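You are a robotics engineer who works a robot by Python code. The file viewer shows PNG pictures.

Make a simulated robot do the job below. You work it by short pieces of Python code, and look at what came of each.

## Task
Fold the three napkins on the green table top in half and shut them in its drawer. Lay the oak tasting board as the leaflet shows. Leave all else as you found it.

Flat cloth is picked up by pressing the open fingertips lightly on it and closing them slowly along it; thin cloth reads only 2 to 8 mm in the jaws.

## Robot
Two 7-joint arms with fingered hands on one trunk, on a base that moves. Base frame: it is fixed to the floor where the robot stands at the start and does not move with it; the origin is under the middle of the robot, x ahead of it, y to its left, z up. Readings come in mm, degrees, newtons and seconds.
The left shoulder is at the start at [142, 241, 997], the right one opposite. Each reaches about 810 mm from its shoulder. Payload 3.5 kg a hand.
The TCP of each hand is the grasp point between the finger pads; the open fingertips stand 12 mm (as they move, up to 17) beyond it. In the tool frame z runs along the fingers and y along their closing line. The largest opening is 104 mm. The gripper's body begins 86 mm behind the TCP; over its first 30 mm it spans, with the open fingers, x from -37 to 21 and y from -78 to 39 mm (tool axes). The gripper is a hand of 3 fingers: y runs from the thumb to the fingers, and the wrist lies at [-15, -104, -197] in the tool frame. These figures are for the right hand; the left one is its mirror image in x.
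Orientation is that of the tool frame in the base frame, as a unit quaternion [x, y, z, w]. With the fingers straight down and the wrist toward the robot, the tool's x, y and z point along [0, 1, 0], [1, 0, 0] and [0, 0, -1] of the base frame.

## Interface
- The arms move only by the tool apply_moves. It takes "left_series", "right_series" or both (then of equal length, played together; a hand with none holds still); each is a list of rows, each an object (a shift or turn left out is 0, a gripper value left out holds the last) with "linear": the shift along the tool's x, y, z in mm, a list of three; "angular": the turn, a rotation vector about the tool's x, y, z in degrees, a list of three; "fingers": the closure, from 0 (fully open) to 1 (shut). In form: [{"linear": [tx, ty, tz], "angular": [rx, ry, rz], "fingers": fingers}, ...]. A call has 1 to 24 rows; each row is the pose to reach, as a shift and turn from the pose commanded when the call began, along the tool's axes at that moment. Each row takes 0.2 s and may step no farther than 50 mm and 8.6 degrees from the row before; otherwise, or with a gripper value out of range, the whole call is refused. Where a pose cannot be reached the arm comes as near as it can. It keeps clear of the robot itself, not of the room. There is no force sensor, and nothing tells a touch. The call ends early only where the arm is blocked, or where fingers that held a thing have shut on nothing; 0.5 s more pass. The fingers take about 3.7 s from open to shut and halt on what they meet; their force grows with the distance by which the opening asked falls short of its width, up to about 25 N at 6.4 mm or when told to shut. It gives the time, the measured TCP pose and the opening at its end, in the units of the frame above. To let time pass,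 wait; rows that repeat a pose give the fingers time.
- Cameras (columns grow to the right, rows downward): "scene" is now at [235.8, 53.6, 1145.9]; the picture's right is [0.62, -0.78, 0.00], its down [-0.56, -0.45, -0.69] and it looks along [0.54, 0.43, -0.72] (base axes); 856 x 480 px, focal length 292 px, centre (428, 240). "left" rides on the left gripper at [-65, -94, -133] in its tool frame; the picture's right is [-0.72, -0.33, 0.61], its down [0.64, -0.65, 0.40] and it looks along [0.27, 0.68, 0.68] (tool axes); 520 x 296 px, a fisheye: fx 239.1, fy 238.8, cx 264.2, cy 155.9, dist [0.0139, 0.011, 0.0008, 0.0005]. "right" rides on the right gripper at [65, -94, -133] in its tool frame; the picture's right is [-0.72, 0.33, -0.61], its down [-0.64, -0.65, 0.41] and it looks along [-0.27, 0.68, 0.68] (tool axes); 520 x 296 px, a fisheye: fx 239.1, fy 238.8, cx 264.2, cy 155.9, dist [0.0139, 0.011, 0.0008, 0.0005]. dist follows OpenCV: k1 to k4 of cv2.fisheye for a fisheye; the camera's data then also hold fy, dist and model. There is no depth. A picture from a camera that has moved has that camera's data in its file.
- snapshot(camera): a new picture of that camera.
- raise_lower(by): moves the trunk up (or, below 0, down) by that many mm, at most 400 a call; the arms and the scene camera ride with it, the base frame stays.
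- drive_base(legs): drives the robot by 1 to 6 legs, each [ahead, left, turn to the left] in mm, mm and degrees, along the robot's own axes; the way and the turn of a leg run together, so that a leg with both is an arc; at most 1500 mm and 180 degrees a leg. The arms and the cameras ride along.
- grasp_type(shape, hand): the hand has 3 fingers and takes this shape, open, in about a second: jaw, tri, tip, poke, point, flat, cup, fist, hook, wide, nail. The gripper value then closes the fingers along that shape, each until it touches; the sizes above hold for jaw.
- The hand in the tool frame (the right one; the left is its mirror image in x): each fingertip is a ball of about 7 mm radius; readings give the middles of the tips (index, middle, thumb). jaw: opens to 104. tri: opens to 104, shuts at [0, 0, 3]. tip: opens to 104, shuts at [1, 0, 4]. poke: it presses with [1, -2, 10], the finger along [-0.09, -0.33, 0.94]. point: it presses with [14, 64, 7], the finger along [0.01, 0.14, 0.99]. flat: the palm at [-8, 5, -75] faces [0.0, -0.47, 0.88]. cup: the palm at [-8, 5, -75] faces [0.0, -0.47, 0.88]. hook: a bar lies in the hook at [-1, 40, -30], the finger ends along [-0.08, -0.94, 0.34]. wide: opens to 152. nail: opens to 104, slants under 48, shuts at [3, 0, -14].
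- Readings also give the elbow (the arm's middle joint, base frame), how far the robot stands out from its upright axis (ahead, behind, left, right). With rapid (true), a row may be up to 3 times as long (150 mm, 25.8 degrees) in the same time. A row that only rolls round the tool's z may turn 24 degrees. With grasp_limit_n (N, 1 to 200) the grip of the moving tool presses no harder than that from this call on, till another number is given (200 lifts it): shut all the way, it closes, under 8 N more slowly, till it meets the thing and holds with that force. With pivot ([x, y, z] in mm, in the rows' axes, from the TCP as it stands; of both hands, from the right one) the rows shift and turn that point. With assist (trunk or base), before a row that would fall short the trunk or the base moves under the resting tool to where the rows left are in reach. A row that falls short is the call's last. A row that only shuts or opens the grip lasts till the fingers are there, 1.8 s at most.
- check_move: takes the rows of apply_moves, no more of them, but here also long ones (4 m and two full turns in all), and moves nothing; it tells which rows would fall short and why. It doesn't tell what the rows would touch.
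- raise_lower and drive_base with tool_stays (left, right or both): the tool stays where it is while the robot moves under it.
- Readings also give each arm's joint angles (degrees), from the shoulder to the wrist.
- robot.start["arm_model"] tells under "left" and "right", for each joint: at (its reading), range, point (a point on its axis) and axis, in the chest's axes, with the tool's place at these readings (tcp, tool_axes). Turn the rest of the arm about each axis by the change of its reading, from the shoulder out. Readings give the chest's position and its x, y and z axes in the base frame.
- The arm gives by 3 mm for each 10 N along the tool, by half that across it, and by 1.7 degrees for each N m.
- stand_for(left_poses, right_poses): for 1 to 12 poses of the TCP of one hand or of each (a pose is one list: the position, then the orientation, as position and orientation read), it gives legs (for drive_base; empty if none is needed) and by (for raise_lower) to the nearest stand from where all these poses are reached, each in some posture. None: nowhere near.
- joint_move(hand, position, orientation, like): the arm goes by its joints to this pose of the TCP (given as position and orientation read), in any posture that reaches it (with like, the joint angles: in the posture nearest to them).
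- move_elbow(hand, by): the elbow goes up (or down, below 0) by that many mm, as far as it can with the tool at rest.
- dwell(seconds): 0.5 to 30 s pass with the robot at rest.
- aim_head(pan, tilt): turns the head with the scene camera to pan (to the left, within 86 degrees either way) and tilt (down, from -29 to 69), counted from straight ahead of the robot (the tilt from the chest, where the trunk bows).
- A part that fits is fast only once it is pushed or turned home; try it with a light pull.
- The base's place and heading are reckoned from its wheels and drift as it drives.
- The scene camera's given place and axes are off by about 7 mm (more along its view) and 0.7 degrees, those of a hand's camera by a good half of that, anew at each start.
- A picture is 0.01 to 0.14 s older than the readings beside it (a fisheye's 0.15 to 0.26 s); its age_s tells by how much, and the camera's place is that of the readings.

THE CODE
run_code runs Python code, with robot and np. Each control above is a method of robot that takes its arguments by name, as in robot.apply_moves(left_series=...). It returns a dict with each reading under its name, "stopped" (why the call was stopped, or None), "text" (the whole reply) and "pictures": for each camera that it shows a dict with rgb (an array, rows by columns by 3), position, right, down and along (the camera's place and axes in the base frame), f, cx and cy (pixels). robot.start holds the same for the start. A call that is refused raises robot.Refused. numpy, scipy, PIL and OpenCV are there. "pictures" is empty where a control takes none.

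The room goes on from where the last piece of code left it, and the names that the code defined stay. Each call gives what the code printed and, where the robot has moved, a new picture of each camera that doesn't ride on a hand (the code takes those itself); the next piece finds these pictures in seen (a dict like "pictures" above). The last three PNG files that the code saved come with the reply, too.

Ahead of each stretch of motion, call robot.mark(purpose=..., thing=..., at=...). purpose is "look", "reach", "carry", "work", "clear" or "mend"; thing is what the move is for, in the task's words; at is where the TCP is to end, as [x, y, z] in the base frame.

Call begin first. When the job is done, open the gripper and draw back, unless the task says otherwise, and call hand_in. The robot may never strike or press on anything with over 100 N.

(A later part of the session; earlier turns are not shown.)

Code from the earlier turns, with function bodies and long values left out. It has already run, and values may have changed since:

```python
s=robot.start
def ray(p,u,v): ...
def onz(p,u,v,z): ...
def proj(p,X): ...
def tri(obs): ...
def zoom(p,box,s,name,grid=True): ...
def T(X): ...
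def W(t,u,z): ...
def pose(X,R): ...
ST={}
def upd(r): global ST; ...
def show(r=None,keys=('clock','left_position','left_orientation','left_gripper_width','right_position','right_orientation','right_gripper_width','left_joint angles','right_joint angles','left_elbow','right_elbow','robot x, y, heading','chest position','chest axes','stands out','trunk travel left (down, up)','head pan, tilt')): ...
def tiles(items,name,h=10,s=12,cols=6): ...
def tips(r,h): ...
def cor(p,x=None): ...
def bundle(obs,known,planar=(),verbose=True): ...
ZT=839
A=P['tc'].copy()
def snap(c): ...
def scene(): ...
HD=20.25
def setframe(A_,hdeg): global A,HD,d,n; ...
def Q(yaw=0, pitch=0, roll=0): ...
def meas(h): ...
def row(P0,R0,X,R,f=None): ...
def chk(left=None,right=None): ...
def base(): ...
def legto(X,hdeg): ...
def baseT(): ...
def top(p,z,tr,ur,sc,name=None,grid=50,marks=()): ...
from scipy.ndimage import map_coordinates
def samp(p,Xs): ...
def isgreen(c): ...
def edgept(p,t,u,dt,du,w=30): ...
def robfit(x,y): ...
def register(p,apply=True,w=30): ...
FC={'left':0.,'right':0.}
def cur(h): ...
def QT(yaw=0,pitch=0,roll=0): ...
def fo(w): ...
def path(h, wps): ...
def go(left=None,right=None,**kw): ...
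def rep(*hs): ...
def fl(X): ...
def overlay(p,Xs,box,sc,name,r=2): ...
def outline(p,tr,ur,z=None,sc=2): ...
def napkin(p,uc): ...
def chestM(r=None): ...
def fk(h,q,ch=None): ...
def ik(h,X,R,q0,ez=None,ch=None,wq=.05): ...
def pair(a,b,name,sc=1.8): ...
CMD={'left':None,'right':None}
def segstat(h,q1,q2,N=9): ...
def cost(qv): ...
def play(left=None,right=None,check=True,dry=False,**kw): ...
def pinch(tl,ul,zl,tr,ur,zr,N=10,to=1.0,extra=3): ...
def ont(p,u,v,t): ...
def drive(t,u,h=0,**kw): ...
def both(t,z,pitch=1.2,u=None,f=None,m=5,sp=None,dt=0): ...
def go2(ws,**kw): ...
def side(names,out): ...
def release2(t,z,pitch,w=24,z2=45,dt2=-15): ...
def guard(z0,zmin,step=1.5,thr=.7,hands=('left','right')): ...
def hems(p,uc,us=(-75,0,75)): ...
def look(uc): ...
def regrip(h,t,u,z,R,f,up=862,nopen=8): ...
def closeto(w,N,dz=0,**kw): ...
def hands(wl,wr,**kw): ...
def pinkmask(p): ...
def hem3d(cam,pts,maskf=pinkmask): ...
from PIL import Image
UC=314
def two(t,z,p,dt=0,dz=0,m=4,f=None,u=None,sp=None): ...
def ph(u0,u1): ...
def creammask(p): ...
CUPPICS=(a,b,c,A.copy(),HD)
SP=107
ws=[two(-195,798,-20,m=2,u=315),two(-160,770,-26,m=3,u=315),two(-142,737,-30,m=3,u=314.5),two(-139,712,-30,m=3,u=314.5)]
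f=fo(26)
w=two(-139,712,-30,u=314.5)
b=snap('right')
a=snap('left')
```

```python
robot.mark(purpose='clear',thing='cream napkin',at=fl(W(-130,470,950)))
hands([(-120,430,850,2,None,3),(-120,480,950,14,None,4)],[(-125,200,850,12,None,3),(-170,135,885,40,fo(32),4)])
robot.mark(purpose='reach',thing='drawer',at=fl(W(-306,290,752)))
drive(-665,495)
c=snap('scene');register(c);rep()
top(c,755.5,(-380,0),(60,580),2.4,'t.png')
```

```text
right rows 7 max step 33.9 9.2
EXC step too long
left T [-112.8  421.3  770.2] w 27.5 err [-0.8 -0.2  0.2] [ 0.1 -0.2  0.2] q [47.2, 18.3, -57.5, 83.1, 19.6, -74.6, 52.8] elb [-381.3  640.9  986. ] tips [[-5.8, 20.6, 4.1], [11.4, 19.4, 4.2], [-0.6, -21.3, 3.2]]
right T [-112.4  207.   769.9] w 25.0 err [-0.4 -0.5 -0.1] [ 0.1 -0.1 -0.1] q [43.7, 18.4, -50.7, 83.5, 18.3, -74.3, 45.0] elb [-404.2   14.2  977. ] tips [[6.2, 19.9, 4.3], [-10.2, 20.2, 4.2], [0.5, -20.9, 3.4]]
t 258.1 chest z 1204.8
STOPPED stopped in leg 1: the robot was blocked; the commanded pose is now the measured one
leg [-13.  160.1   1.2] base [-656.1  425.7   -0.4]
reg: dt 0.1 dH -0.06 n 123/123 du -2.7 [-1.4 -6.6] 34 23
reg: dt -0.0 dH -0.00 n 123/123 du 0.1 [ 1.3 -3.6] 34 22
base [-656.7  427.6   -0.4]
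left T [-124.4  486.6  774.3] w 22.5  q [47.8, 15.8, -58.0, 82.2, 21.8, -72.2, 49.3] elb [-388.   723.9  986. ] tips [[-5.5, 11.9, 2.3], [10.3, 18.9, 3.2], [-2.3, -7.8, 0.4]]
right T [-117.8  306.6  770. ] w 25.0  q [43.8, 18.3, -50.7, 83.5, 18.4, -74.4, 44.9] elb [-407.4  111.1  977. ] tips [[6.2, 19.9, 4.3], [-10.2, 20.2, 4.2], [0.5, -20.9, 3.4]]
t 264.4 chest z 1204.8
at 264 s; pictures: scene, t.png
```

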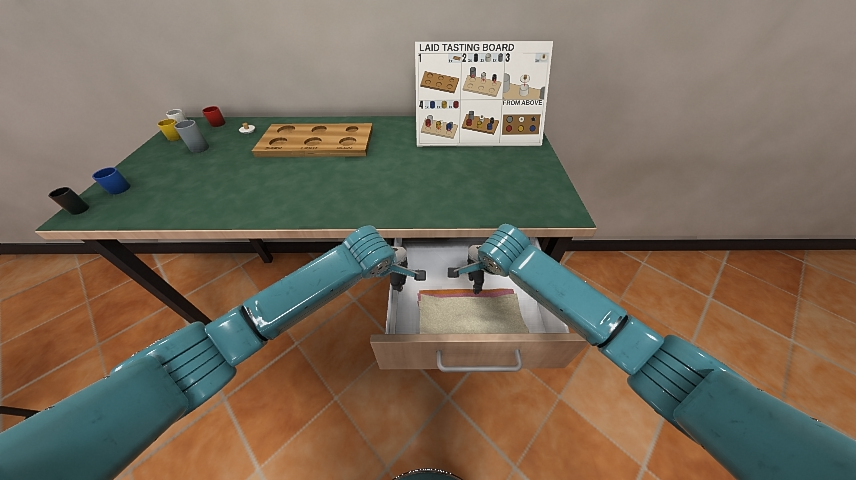

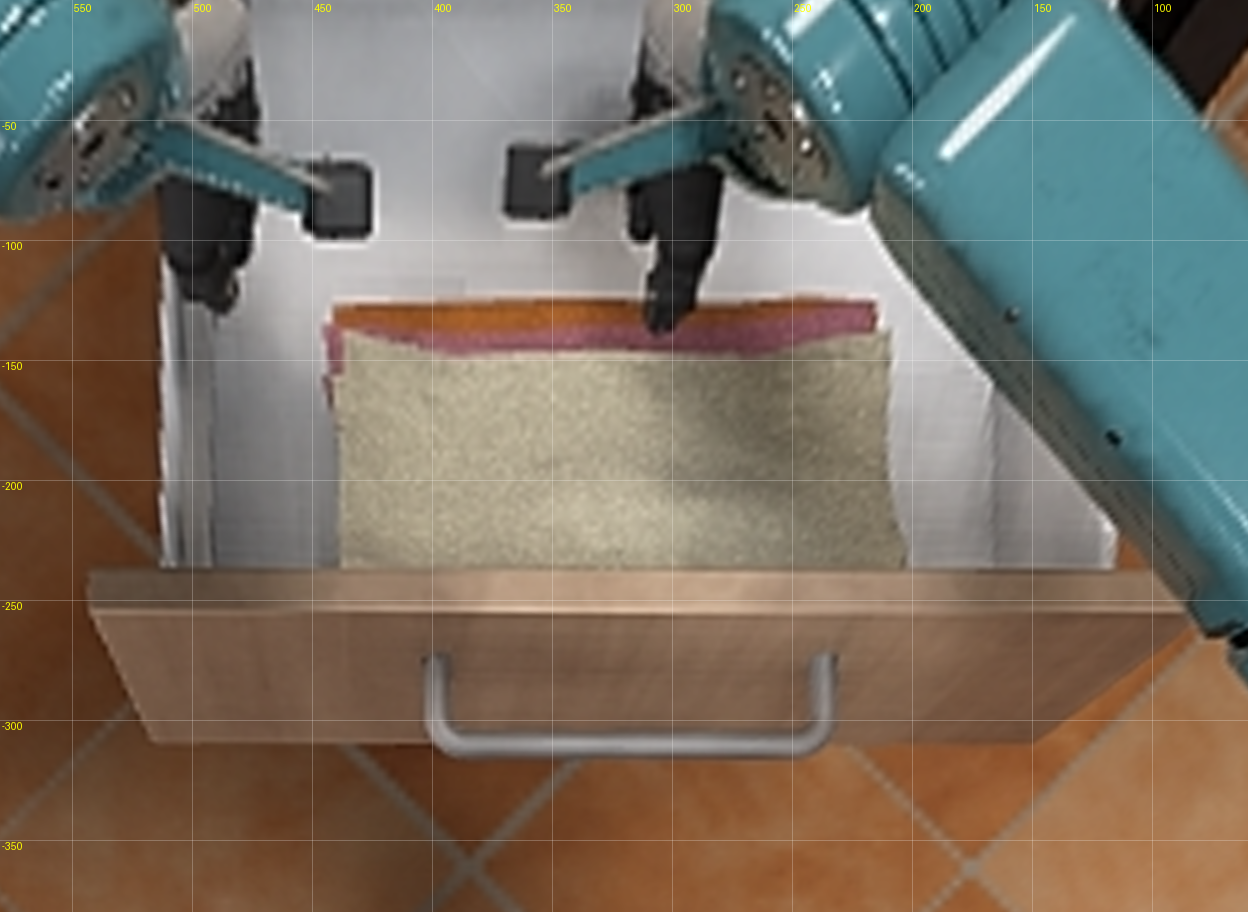

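```python
def hands(wl,wr,**kw):
    go(left=[(W(t,u,z),QT(0,p),f,m) for t,u,z,p,f,m in wl] if wl else None,right=[(W(t,u,z),QT(0,p),f,m) for t,u,z,p,f,m in wr] if wr else None,**kw)
print(ST['text'])
a=snap('left');b=snap('right');pair(a,b,'ab.png')
X,R=meas('left');print(np.degrees((QT(0,-8).inv()*R).as_rotvec()))
print([T(x) for x in tips(ST,'left')])
```

```text
clock: 264.4
left_position: [372.6, 460.3, 774.3]
left_orientation: [0.609, 0.79, -0.071, -0.024]
left_gripper_width: 22.5
left_shape: jaw
left_fingertips: [[-5.5, 11.9, 2.3], [10.3, 18.9, 3.2], [-2.3, -7.8, 0.4]]
left_joint angles: [47.8, 15.8, -58.0, 82.2, 21.8, -72.2, 49.3]
left_elbow: [44.0, 594.0, 986.0]
right_position: [439.9, 293.2, 770.0]
right_orientation: [0.569, 0.82, -0.059, -0.041]
right_gripper_width: 25.0
right_shape: jaw
right_fingertips: [[6.2, 19.9, 4.3], [-10.2, 20.2, 4.2], [0.5, -20.9, 3.4]]
right_joint angles: [43.8, 18.3, -50.7, 83.5, 18.4, -74.4, 44.9]
right_elbow: [234.0, 11.0, 977.0]
trunk travel left (down, up): [-299.0, 455.0]
robot x, y, heading: [-108.0, 224.0, 19.5]
stands out: [600.0, 240.0, 370.0, 390.0]
chest position: [-66.8, 237.2, 1204.8]
chest axes: [[0.935, 0.3306, -0.1284], [-0.3333, 0.9428, 0.0004], [0.1212, 0.0425, 0.9917]]
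head pan, tilt: [0.0, 48.0]
stopped in leg 1: the robot was blocked; the commanded pose is now the measured one
[ 0.3 -2.1  5.3]
[array([-113.5,  479.9,  770.6]), array([-105.3,  495. ,  768. ]), array([-132.3,  485. ,  775.1])]
at 264 s; pictures: ab.png
```

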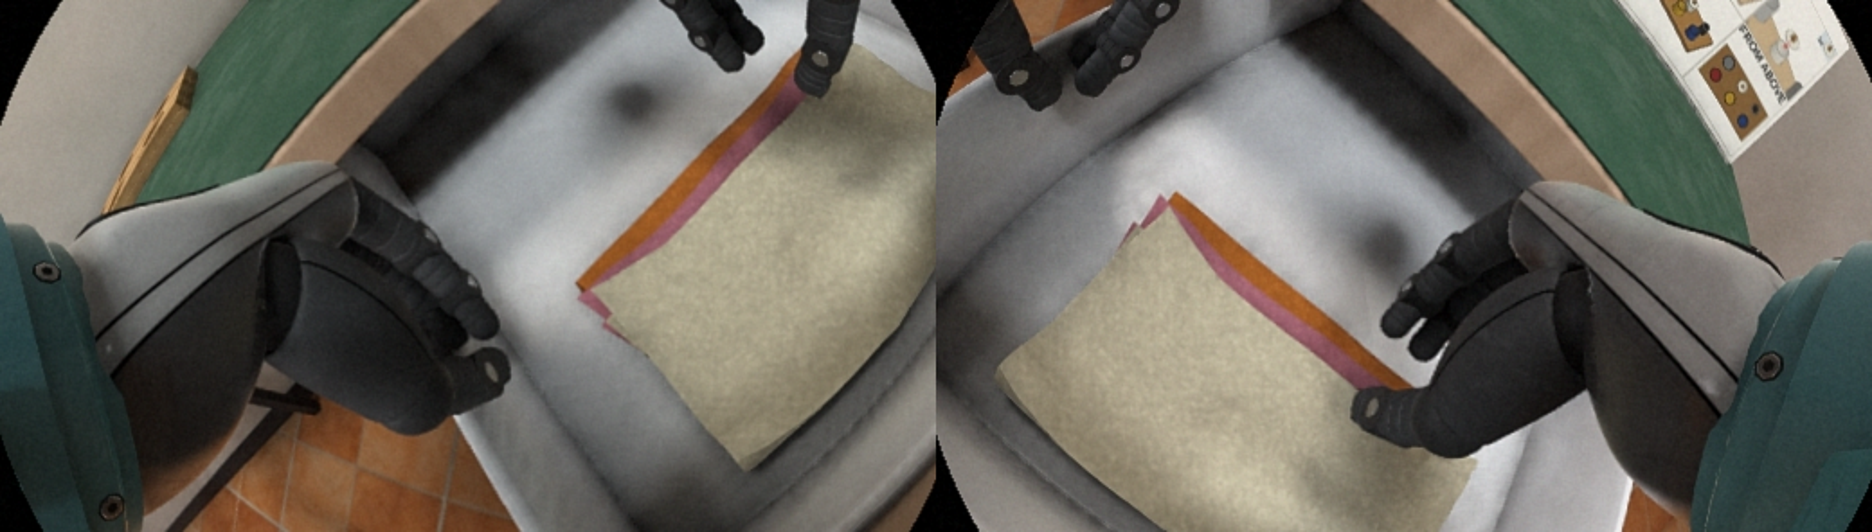

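```python
robot.mark(purpose='mend',thing='drawer',at=fl(W(-120,540,950)))
X,R=meas('left')
go(left=[(W(-123,466,785),QT(2,-7),None,2),(W(-120,475,860),QT(0,3),fo(40),3),(W(-120,560,950),QT(0,14),fo(60),4)],
   right=[(W(-120,305,800),QT(0,-2),None,2),(W(-135,285,865),QT(0,16),None,3),(W(-175,262,885),QT(0,40),fo(32),4)])
RH=QT(0,50)
def hz(tb,ub,k=5): return W(tb,ub,755.5)+RH.apply([0,0,k])
for ub in(262,280):
    print(ub,go(right=[(W(-290,ub,860),QT(0,48),None,4),(hz(-310,ub,-42),RH,None,4),(hz(-310,ub),RH,None,3),(hz(-18,ub),RH,None,12)],dry=True))
```

```text
left T [-121.3  562.3  950. ] w 58.3 err [-1.3  2.3 -0. ] [-0.1  0.1 -0.4] q [50.5, 32.3, -52.0, 119.0, 12.2, -88.6, 57.9] elb [-395.1  807.3 1019. ] tips [[-6.5, 35.9, 3.5], [10.8, 36.7, 3.4], [0.5, -37.9, 3.1]]
right T [-175.5  262.1  885.5] w 31.3 err [-0.5  0.1  0.5] [-0.   0.  -0.2] q [17.2, 38.9, -51.7, 124.6, -40.0, -62.3, 74.8] elb [-536.3   13.   960. ] tips [[5.6, 22.5, 3.8], [-11.9, 23.3, 4.3], [0.2, -23.3, 3.0]]
t 266.6 chest z 1204.4
right rows 23 max step 36.0 2.5
every row is in reach
262 True
right rows 23 max step 36.5 2.5
every row is in reach
280 True
at 267 s; pictures: scene
```

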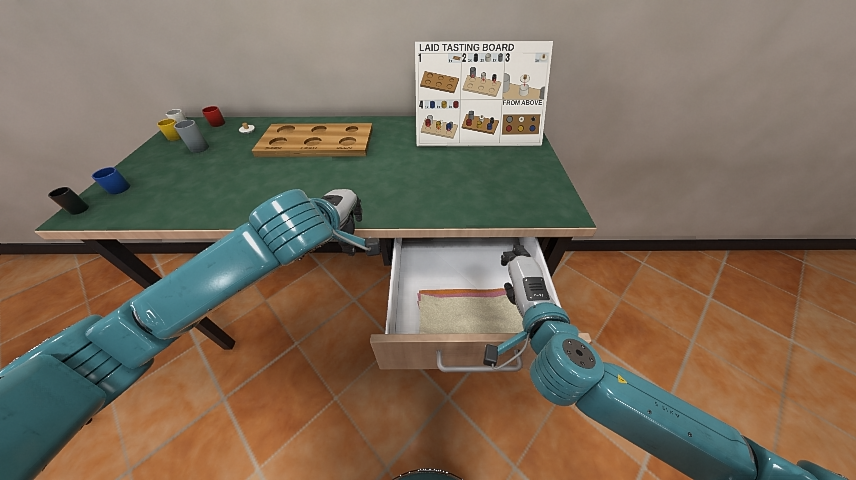

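```python
robot.mark(purpose='reach',thing='drawer',at=fl(hz(-310.5,278)))
go(right=[(W(-292,272,862),QT(0,48),None,4),(hz(-310.5,278,-40),RH,None,4)])
b=snap('right');c=snap('scene')
I=Image.fromarray(b['rgb']).resize((1560,888),Image.BICUBIC);from PIL import ImageDraw
dr=ImageDraw.Draw(I)
for u in np.arange(250,390,10):
    x,y=proj(b,W(-310.5,u,755.5))*3+1;dr.ellipse([x-3,y-3,x+3,y+3],fill=(255,0,0))
I.save('b.png')
```

```text
right T [-341.5  277.8  781.3] w 31.5 err [-0.4 -0.2  0.1] [-0.2  0.2 -0.1] q [-6.8, 36.8, -65.3, 109.0, -93.3, -69.7, 110.5] elb [-647.7   25.6  950. ] tips [[5.6, 22.5, 3.8], [-11.9, 23.3, 4.3], [0.2, -23.3, 3.0]]
t 268.7 chest z 1204.7
at 269 s; pictures: scene, b.png
```

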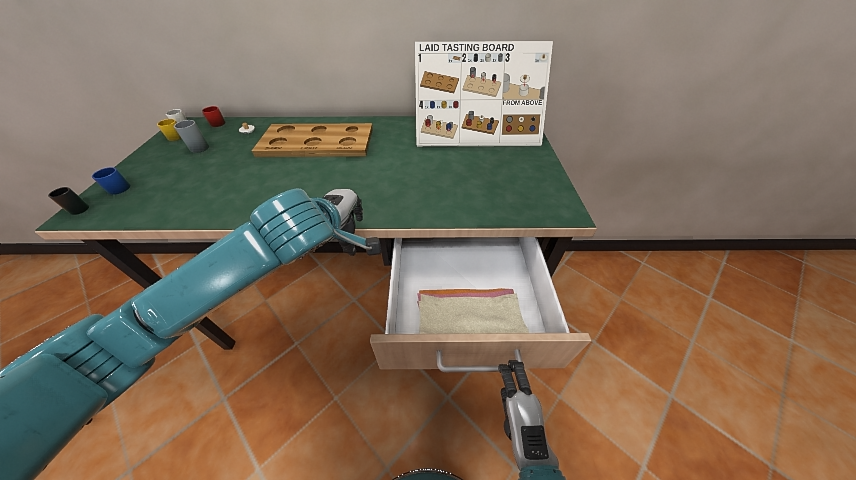

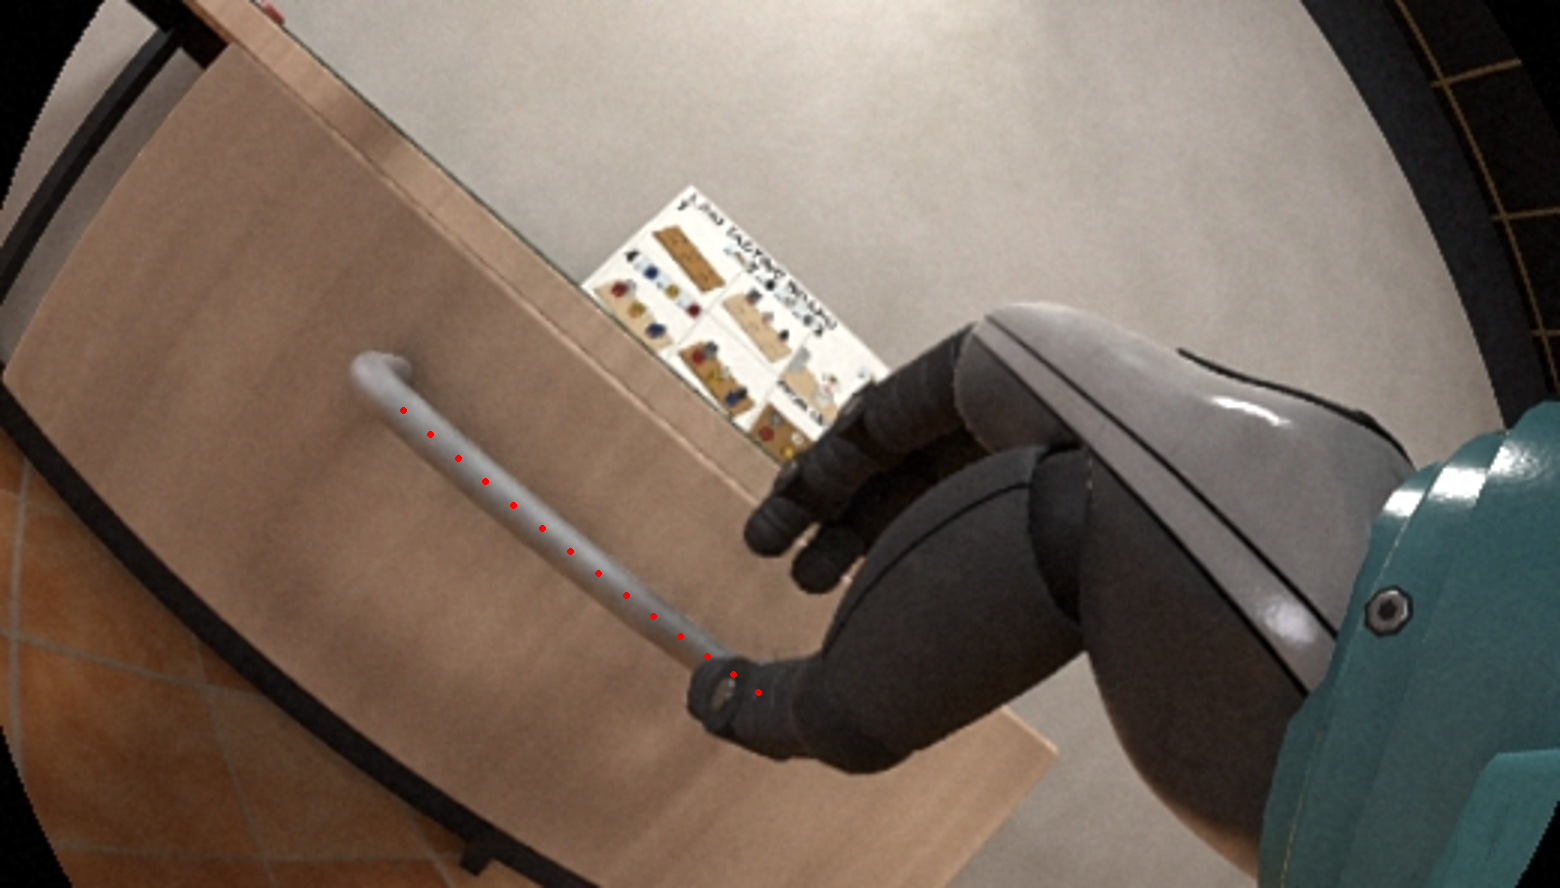

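```python
go(right=[(hz(-310.5,278),RH,None,3)])
play(right=[(hz(-310.5,278),RH,1.0)]*2,check=False,grasp_limit_n=20)
robot.mark(purpose='work',thing='drawer',at=fl(hz(-18.5,278)))
go(right=[(hz(-270,278),RH,None,4),(hz(-70,278),RH,None,10),(hz(-26,278),RH,None,5)])
```

```text
right T [-306.4  277.7  752.6] w 31.5 err [ 0.3 -0.3  0.3] [-0.1  0.2 -0.2] q [-2.0, 33.4, -63.9, 100.2, -91.9, -66.4, 114.8] elb [-627.    41.6  938. ] tips [[5.6, 22.5, 3.8], [-11.9, 23.3, 4.3], [0.2, -23.3, 3.0]]
t 269.8 chest z 1204.7
right T [-305.2  277.4  750.3] w 2.9 err [ 1.5 -0.6 -2. ] [ 0.   0.2 -0.2] q [-1.9, 33.3, -63.9, 99.8, -91.8, -66.3, 115.0] elb [-626.7   42.5  937. ] tips [[5.5, 7.3, 2.9], [-10.3, 6.1, 2.6], [1.6, -5.7, 2.0]]
t 271.7 chest z 1204.6
right T [-27.3 277.7 746.2] w 2.2 err [-5.1 -0.3 -6.1] [-0.1  0.2 -0.3] q [34.6, 13.7, -58.4, 53.5, -85.4, -42.1, 129.7] elb [-445.9  136.7  944. ] tips [[6.4, 0.0, 0.9], [-10.3, -1.1, 0.2], [-1.5, -7.1, 1.8]]
t 275.8 chest z 1204.9
at 276 s; pictures: scene
```

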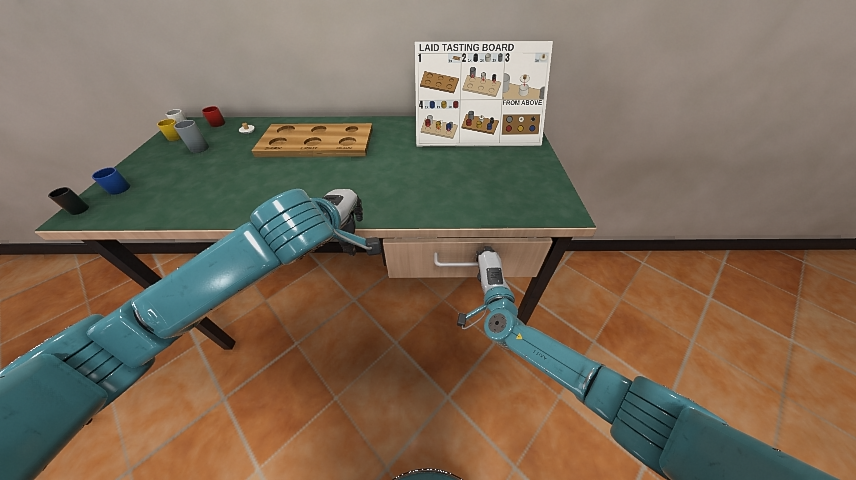

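```python
b=snap('right');c=snap('scene');a=snap('left')
def showbar(b,tb,name,zb=755.5):
    I=Image.fromarray(b['rgb']).resize((1560,888),Image.BICUBIC);dr=ImageDraw.Draw(I)
    for u in np.arange(250,390,10):
        x,y=proj(b,W(tb,u,zb))*3+1;dr.ellipse([x-3,y-3,x+3,y+3],fill=(255,0,0))
    I.save(name)
showbar(b,-18.5,'b.png');showbar(a,-18.5,'a.png')
top(c,755.5,(-120,60),(60,580),2.8,'t.png',grid=20)
```

```text
at 276 s; pictures: b.png, a.png, t.png
```

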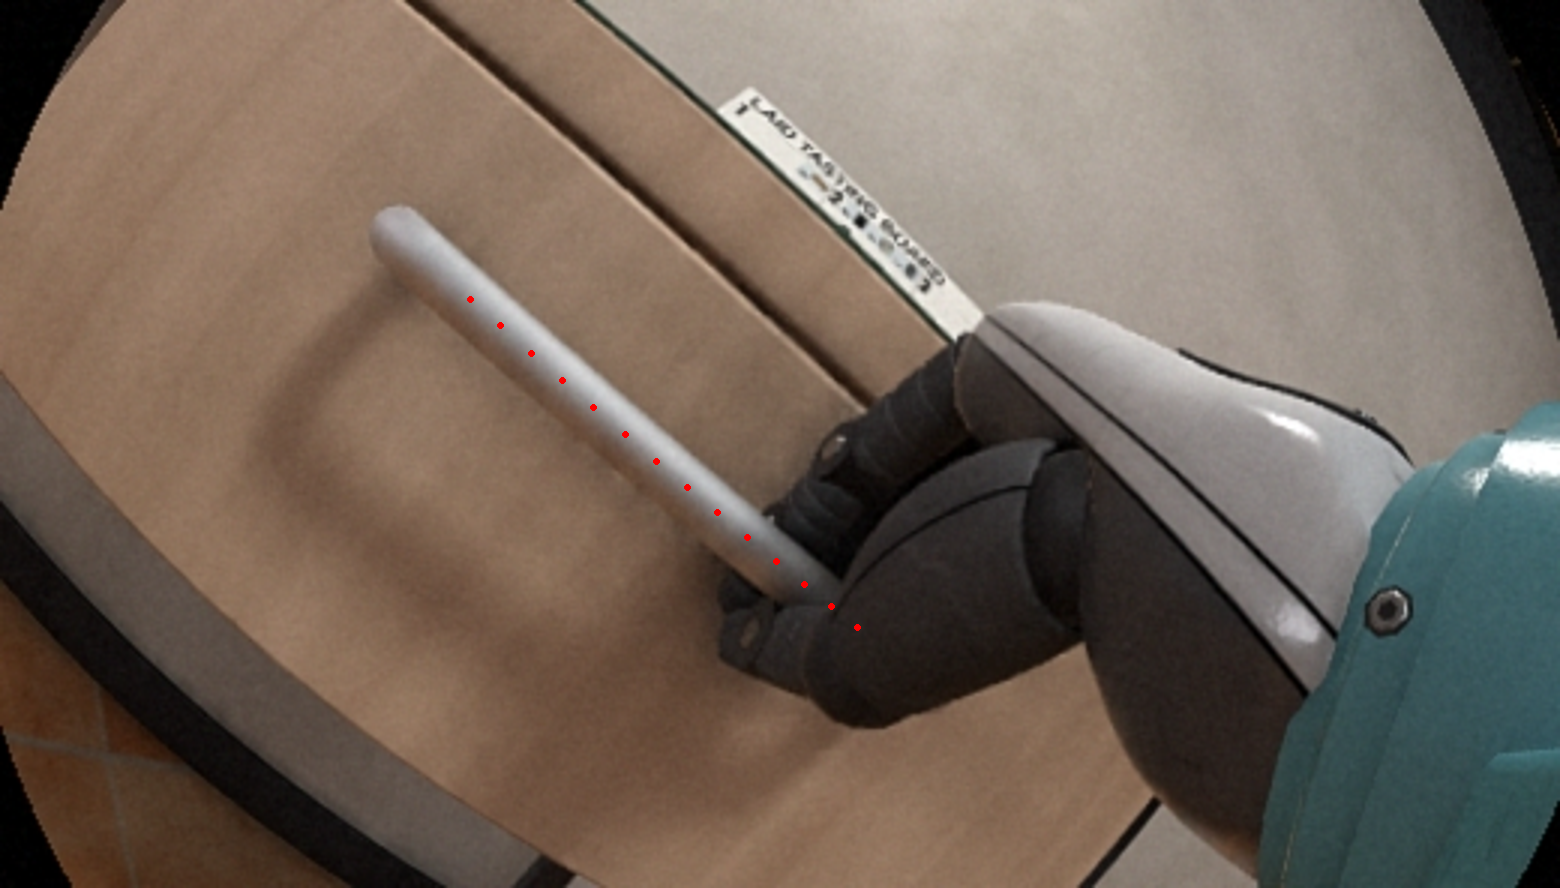

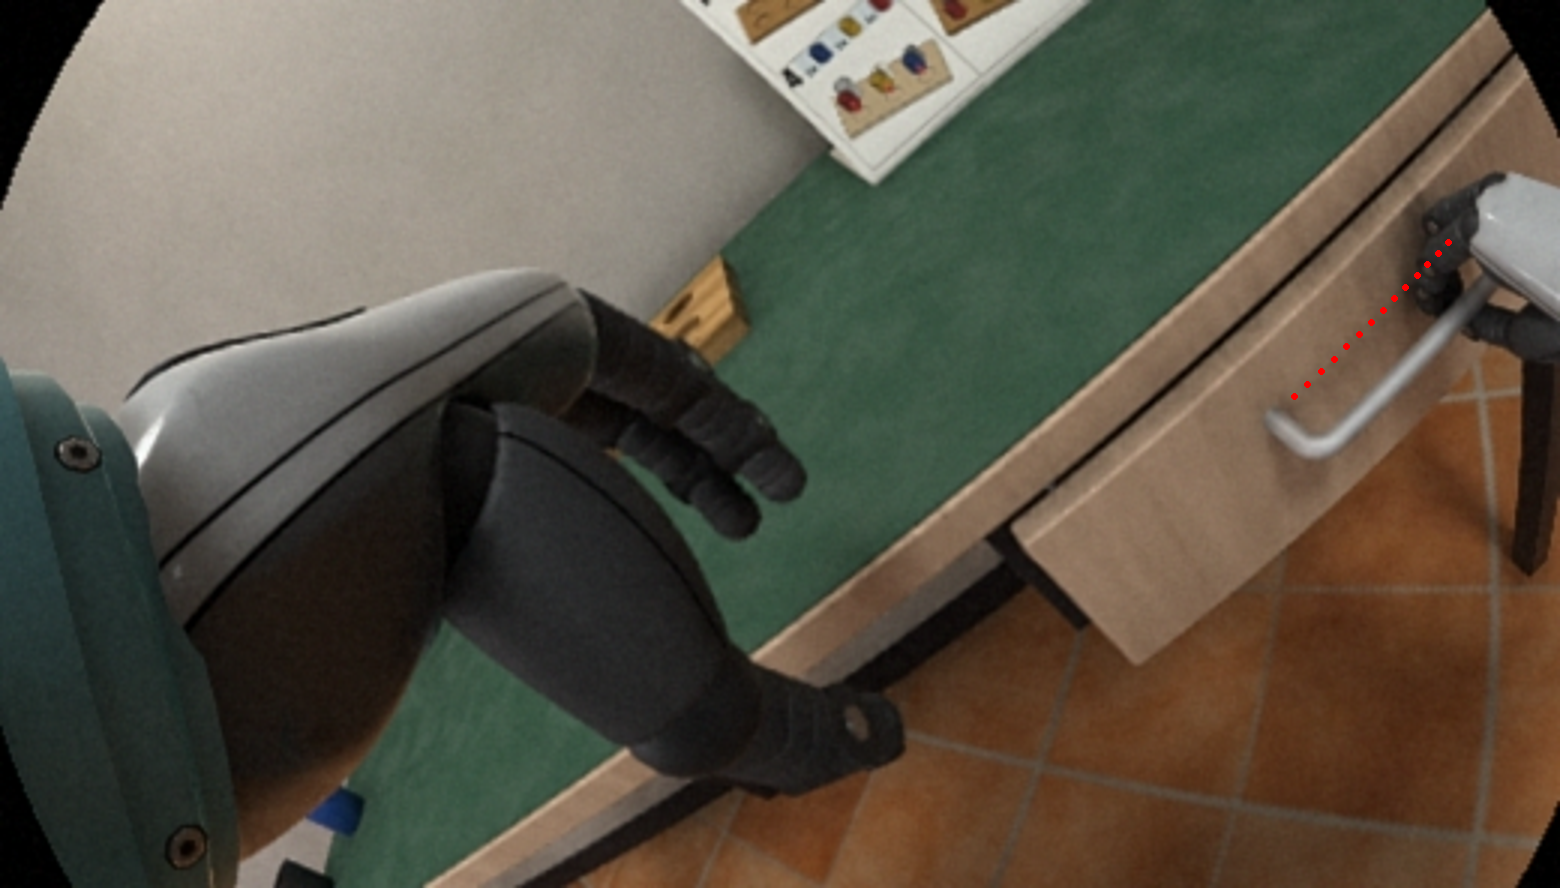

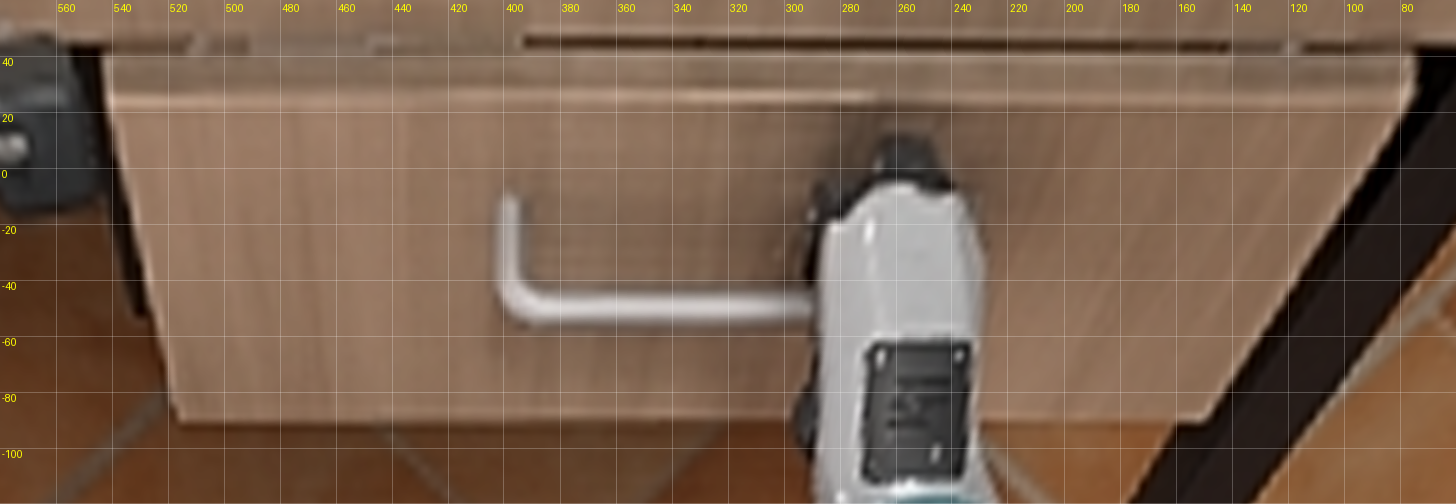

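```python
def bar_t():
    c=snap('scene');ts=np.arange(-80,5,.25)
    col,ok=samp(c,np.array([W(t,u,755.5) for t in ts for u in(330,345,360,375)]));v=col.reshape(len(ts),4,3).mean(1)
    g=v[:,2]/v[:,0];m=g>(g.max()+np.median(g))/2
    return ts[m].mean()
print(bar_t())
def stepto(tb,dz,m=2):
    go(right=[(hz(tb,278)+[0,0,dz],RH,None,m)],check=False)
    e=T(meas('right')[0])-T(CMD['right'][0]);print('bar',round(bar_t(),1),'err',e);return e
e=stepto(-16,-4,3)
```

```text
-49.625
right T [-17.2 277.8 744.9] w 1.8 err [-5.1 -0.2 -3.4] [-0.3  0.1 -0.2] q [36.7, 11.9, -59.3, 48.6, -87.1, -41.9, 133.2] elb [-436.2  146.   948. ] tips [[5.9, 1.2, 0.1], [-10.3, -1.1, 0.2], [-1.4, -7.2, 1.9]]
t 276.8 chest z 1205.0
bar -39.8 err [-5.1 -0.2 -3.4]
at 277 s; pictures: scene
```

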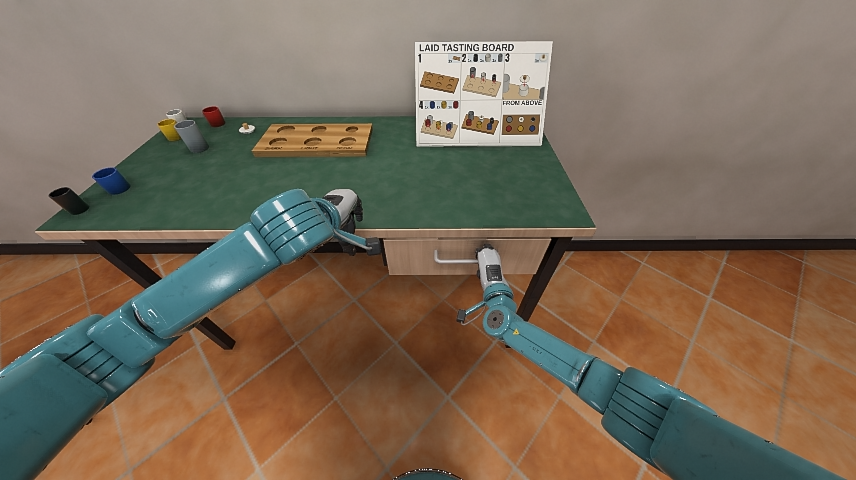

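```python
e=stepto(3,-5,4)
if e[0]>-6.5: e=stepto(7.5,-5,2)
```

```text
right T [  2.3 277.6 744.4] w 1.6 err [-4.6 -0.4 -2.9] [-0.3  0.1 -0.2] q [40.9, 8.5, -61.2, 39.1, -89.9, -41.3, 139.8] elb [-416.8  164.4  958. ] tips [[5.9, 1.2, 0.1], [-10.3, -1.1, 0.2], [-1.5, -6.0, 2.2]]
t 277.9 chest z 1205.0
bar -20.6 err [-4.6 -0.4 -2.9]
right T [  5.7 277.7 744.4] w 1.6 err [-5.6 -0.3 -2.9] [-0.4 -0.  -0.1] q [41.9, 7.4, -61.8, 36.6, -90.7, -41.4, 141.5] elb [-413.5  170.7  961. ] tips [[5.9, 1.2, 0.1], [-9.9, -1.6, -0.8], [-1.5, -6.0, 2.2]]
t 278.7 chest z 1205.0
bar -17.6 err [-5.6 -0.3 -2.9]
at 279 s; pictures: scene
```

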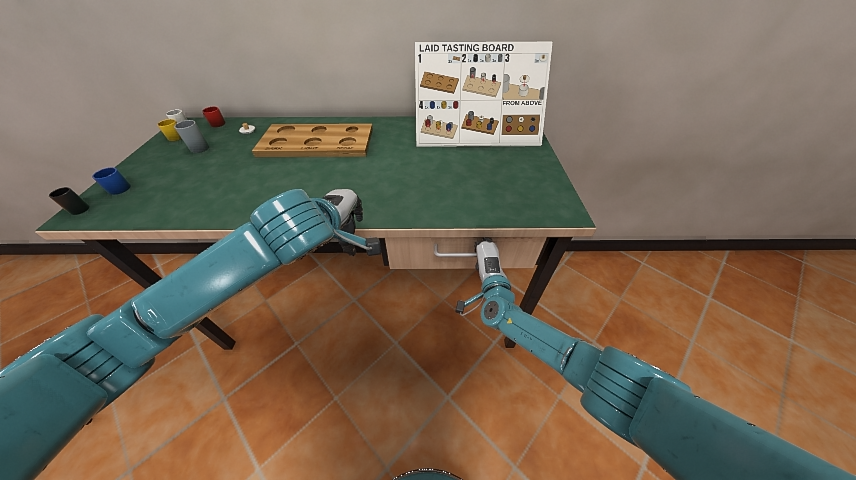

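```python
e=stepto(10,-5,1)
```

```text
right T [  6.  277.7 744.4] w 2.0 err [-7.8 -0.3 -2.9] [-0.4 -0.1 -0.2] q [42.1, 7.3, -61.9, 36.1, -90.8, -41.4, 141.9] elb [-412.2  171.3  962. ] tips [[5.9, 1.2, 0.1], [-9.9, -1.6, -0.8], [0.1, -5.6, 2.2]]
t 279.2 chest z 1205.0
bar -17.6 err [-7.8 -0.3 -2.9]
at 279 s; pictures: scene
```

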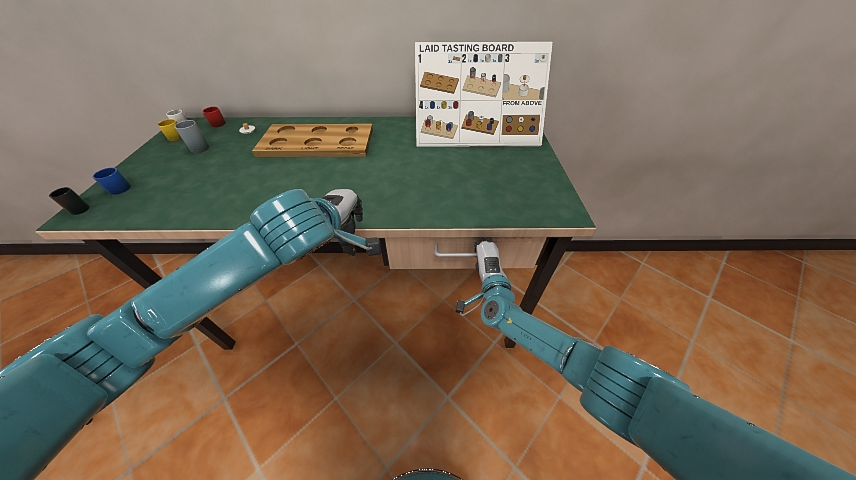

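```python
robot.mark(purpose='clear',thing='drawer',at=fl(hz(-18,278,-60)))
try:
    go(right=[(W(0,278,746.5),RH,fo(10),2),(hz(-17,278),RH,fo(34),5),(hz(-17,278),RH,fo(34),1)],check=False)
except Exception as e: print('EXC',e);rep()
print('bar',bar_t())
if ST['right_gripper_width']>28:
    FC['right']=fo(34)
    go(right=[(hz(-17,278,-60),RH,None,3)])
print('bar',bar_t())
c=snap('scene');zoom(c,(20,95,400,225),4.4,'c.png')
```

```text
right T [-18.9 278.5 748.2] w 33.7 err [-5.7  0.5 -4.1] [-0.8  0.2  0.1] q [36.2, 12.3, -59.0, 50.0, -87.1, -42.5, 132.7] elb [-437.8  144.4  947. ] tips [[6.1, 24.4, 3.7], [-10.8, 25.4, 4.5], [0.0, -25.0, 2.9]]
t 281.6 chest z 1204.9
bar -17.625
right T [-62.7 278.  794.7] w 34.6 err [0.3 0.  0.6] [-0.1  0.1 -0.1] q [27.3, 22.1, -54.4, 78.7, -71.7, -44.0, 108.7] elb [-481.8   93.3  937. ] tips [[6.1, 24.4, 3.7], [-11.1, 26.1, 4.1], [0.0, -25.0, 2.9]]
t 282.8 chest z 1204.9
bar -17.625
at 283 s; pictures: scene, c.png
```

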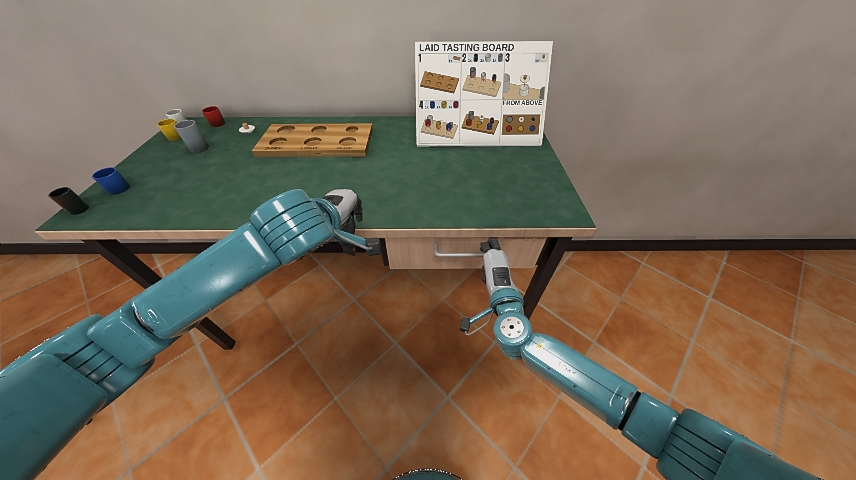

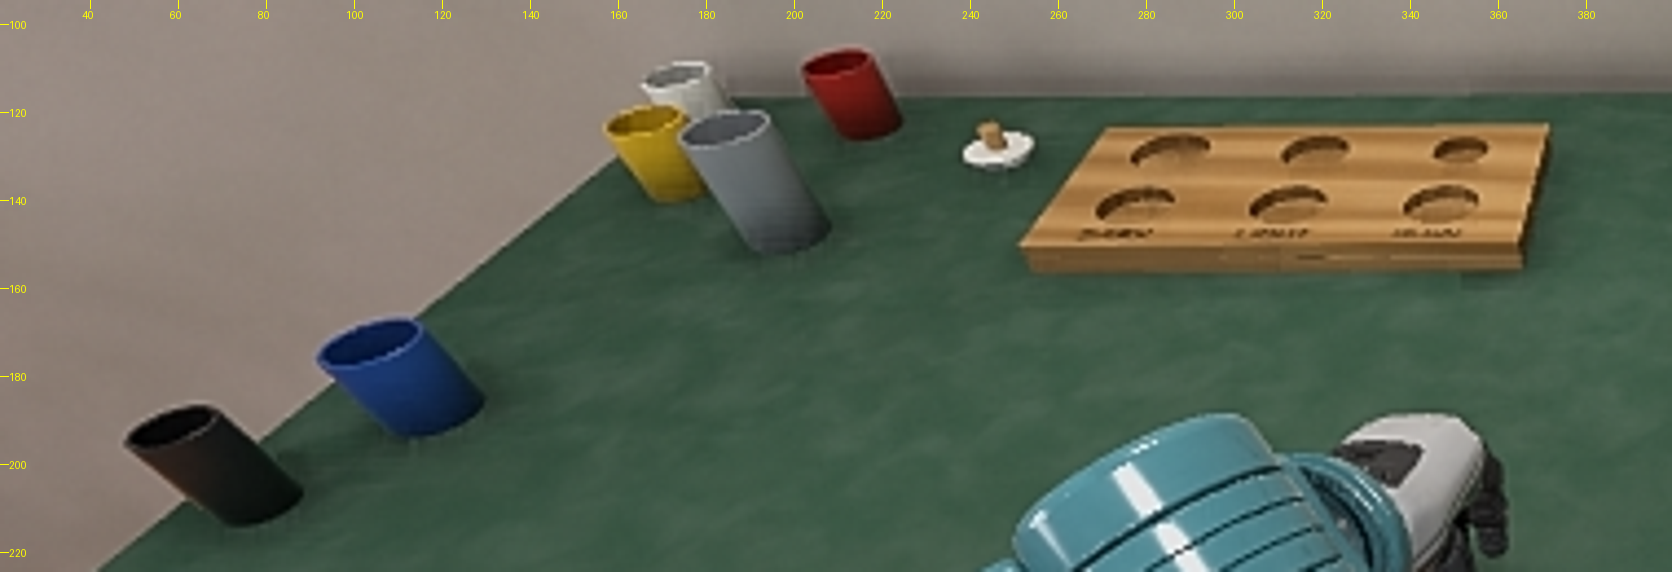

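```python
zoom(c,(410,36,560,150),9,'c.png',grid=False)
print(s['arm_model']['left'])
```

```text
{'at': [-19.96, 63.68, 89.34, 135.65, 93.89, -101.79, 19.76], 'range': [[-66.0, 170.0], [-23.0, 147.0], [-147.0, 147.0], [2.0, 144.0], [-164.0, 164.0], [-115.0, 115.0], [-172.0, 172.0]], 'point': [[20.0, 173.5, 0.0], [20.0, 240.5, 0.0], [6.3, 321.6, -37.7], [-16.5, 523.6, -101.6], [16.3, 521.2, -14.0], [78.7, 458.6, 153.4], [124.9, 458.6, 123.5]], 'axis': [[0.0, -1.0, 0.0], [0.9399, 0.0, -0.3413], [0.1514, -0.8963, 0.4168], [0.9363, -0.0051, -0.351], [-0.3297, 0.3309, -0.8842], [-0.184, -0.9411, -0.2836], [-0.839, 0.0001, 0.5441]], 'slides': [False, False, False, False, False, False, False], 'tcp': [244.4, 443.4, 3.9], 'tool_axes': [[0.0, 1.0, -0.0001], [0.9395, 0.0, 0.3427], [0.3427, -0.0001, -0.9395]]}
at 283 s; pictures: c.png
```

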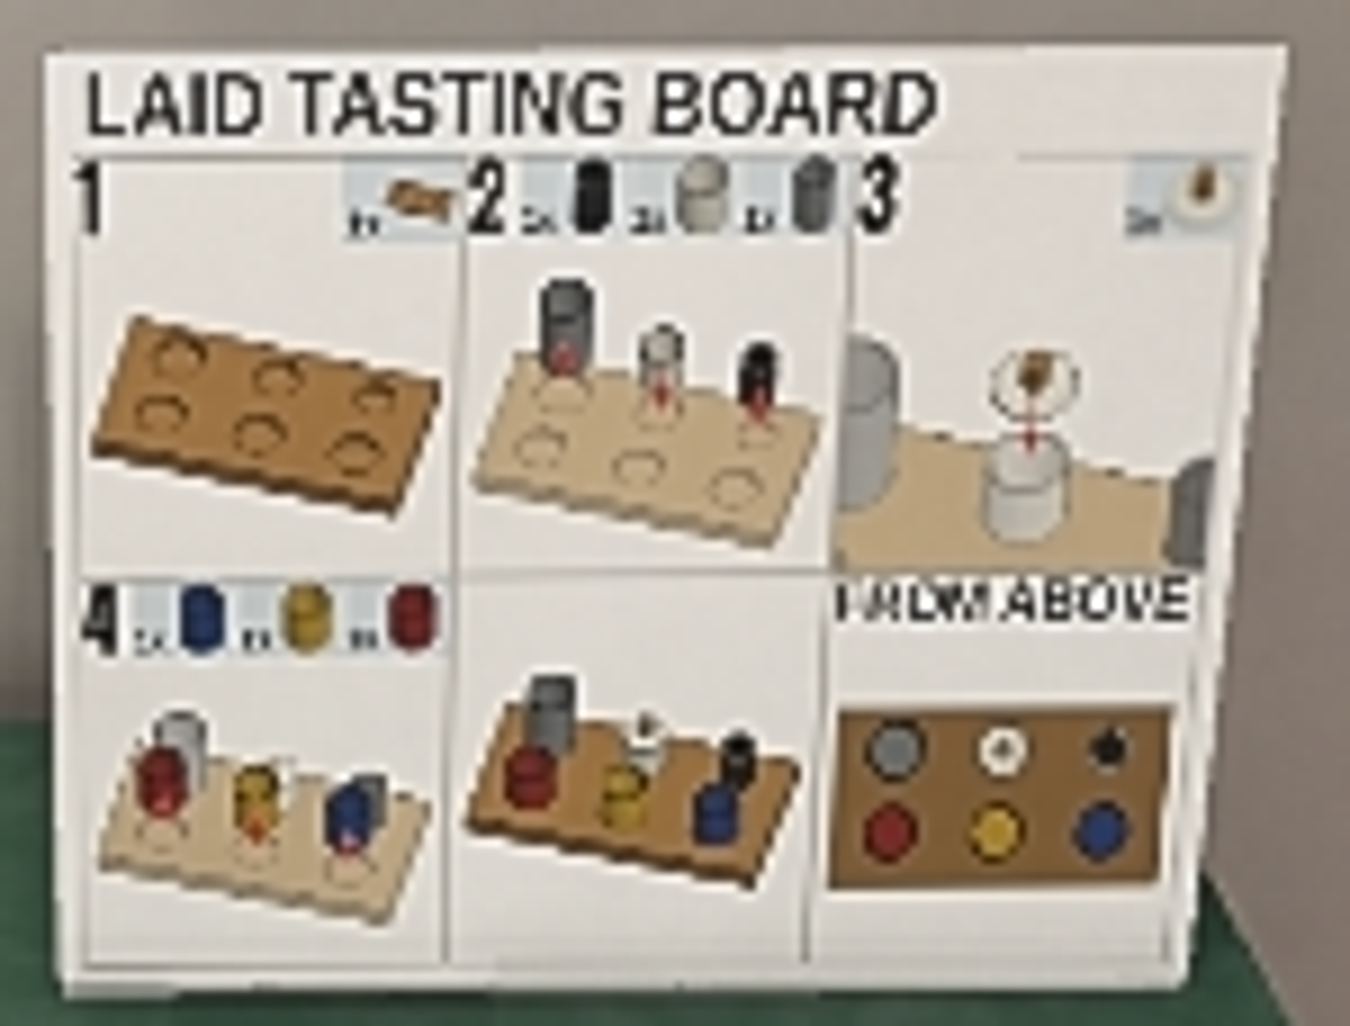

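```python
from scipy.optimize import least_squares
from scipy.spatial import ConvexHull
def view(p): return (p,A.copy(),HD)
def Wv(v,P):
    P=np.atleast_2d(np.array(P,float));h=np.radians(v[2]);nn=np.array([np.cos(h),np.sin(h),0]);dd=np.array([-np.sin(h),np.cos(h),0])
    return v[1]*[1,1,0]+P[:,:1]*nn+P[:,1:2]*dd+P[:,2:3]*[0,0,1]
print(Wv(view(c),[100,200,300]),W(100,200,300))
def cylpts(v,x,z0,na=40):
    # silhouette samples: list of (angle,zfrac)
    t,u,r,h=x[:4];C=v[0]['position'];hh=np.radians(v[2]);rel=C-v[1]*[1,1,0]
    ct,cu=rel@[np.cos(hh),np.sin(hh),0],rel@[-np.sin(hh),np.cos(hh),0]
    a0=np.arctan2(cu-u,ct-t);D=np.hypot(cu-u,ct-t);b=np.arccos(min(r/D,.99))
    S=[(a,0.) for a in np.linspace(a0-b,a0+b,na//2)[1:-1]]+[(a0+b,z) for z in np.linspace(.08,.92,na//3)]
    if C[2]>z0+h: S+=[(a,1.) for a in np.linspace(a0+b,a0+2*np.pi-b,na//2)[1:-1]]
    else: S+=[(a,1.) for a in np.linspace(a0+b,a0-b,na//2)[1:-1]]
    S+=[(a0-b,z) for z in np.linspace(.92,.08,na//3)]
    return np.array(S)
def cylxy(v,x,z0,S):
    t,u,r,h=x[:4];return proj(v[0],Wv(v,np.c_[t+r*np.cos(S[:,0]),u+r*np.sin(S[:,0]),z0+h*S[:,1]]))
def edges(p,uv,N,w,thr=8):
    ss=np.arange(-w,w+.01,.25);img=p['rgb'].astype(float);out=[];st=[]
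    for q,nn in zip(uv,N):
        P=q+ss[:,None]*nn
        if P.min()<1 or P[:,0].max()>img.shape[1]-2 or P[:,1].max()>img.shape[0]-2: out.append(np.nan);st.append(0);continue
        col=np.stack([map_coordinates(img[...,k],[P[:,1],P[:,0]],order=1) for k in range(3)],1)
        g=np.linalg.norm(col[4:]-col[:-4],axis=1);i=np.argmax(g);s2=ss[2:-2]
        m=(g>g[i]*.7)&(abs(s2-s2[i])<1.3)
        out.append((s2[m]*g[m]).sum()/g[m].sum() if g[i]>thr else np.nan);st.append(g[i])
    return np.array(out),np.array(st)
def normals(uv):
    tg=np.roll(uv,-1,0)-np.roll(uv,1,0);tg/=np.linalg.norm(tg,axis=1)[:,None]+1e-9;return np.c_[tg[:,1],-tg[:,0]]
def fitcyl(vs,x,z0=None,free=(0,1,2,3),ws=(4,3,2,1.6),name=None,verbose=True):
    z0=ZT if z0 is None else z0;x=np.array(x,float);free=list(free)
    for w in ws:
        D=[]
        for v in vs:
            S=cylpts(v,x,z0);uv=cylxy(v,x,z0,S);N=normals(uv);e,st=edges(v[0],uv,N,w);m=np.isfinite(e)
            D.append((v,S[m],uv[m]+e[m,None]*N[m],N[m]))
        def f(y):
            xx=x.copy();xx[free]=y;return np.concatenate([((cylxy(v,xx,z0,S)-q)*N).sum(1) for v,S,q,N in D if len(S)])
        o=least_squares(f,x[free],loss='cauchy',f_scale=.35);x[free]=o.x
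    if verbose: print(name,np.round(x,1),'med res %.2f n %d'%(np.median(abs(o.fun)),len(o.fun)))
    return x
def showcyl(vs,cyls,name,sc=6,pad=12,box=None):
    ims=[]
    for v in vs:
        L=[cylxy(v,x,z0,cylpts(v,x,z0)) for x,z0 in cyls];al=np.vstack(L)
        x0,y0=np.maximum(al.min(0)-pad,0).astype(int);x1,y1=np.minimum(al.max(0)+pad,v[0]['rgb'].shape[1::-1]).astype(int)
        if x1<=x0 or y1<=y0: continue
        I=Image.fromarray(v[0]['rgb']).crop((x0,y0,x1,y1));I=I.resize((int(I.width*sc),int(I.height*sc)),Image.BICUBIC);dr=ImageDraw.Draw(I)
        for q in al:
            X,Y=(q-[x0,y0]+.5)*sc;dr.ellipse([X-1.2,Y-1.2,X+1.2,Y+1.2],fill=(255,0,255))
        ims.append(I)
    Wd=sum(i.width for i in ims);H=max(i.height for i in ims);O=Image.new('RGB',(Wd,H));x=0
    for i in ims: O.paste(i,(x,0));x+=i.width
    O.save(name)
V0=view(c);Va,Vb,Vc=[(p,CUPPICS[3],CUPPICS[4]) for p in CUPPICS[:3]]
CUP={'grey':[390,1175,30,100],'yellow':[465,1300,28,68],'white':[560,1330,24,55],'red':[565,1195,28,68],'blue':[168,1292,27,68],'black':[75,1335,20,70]}
for k in CUP:
    vs={'blue':[V0,Vc],'black':[V0,Vc]}.get(k,[V0,Vb])
    CUP[k]=fitcyl(vs,CUP[k],name=k,ws=(6,5,4,3,2,1.6))
showcyl([V0,Vb],[(CUP[k],ZT) for k in('grey','yellow','white','red')],'f1.png',sc=7)
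showcyl([V0,Vc],[(CUP[k],ZT) for k in('blue','black')],'f2.png',sc=7)
```

```text
[[681. 267. 300.]] [681. 267. 300.]
grey [ 378.5 1177.2   27.5  114.2] med res 0.34 n 108
yellow [ 456.9 1299.4   26.5   77.2] med res 0.29 n 98
white [ 541.7 1329.2   23.2   47.4] med res 0.32 n 117
red [ 553.8 1199.8   25.5   52.9] med res 0.16 n 124
blue [ 163.  1293.7   25.8   52.8] med res 0.24 n 122
black [  74.6 1335.4   19.    59.6] med res 0.19 n 123
at 283 s; pictures: f1.png, f2.png
```

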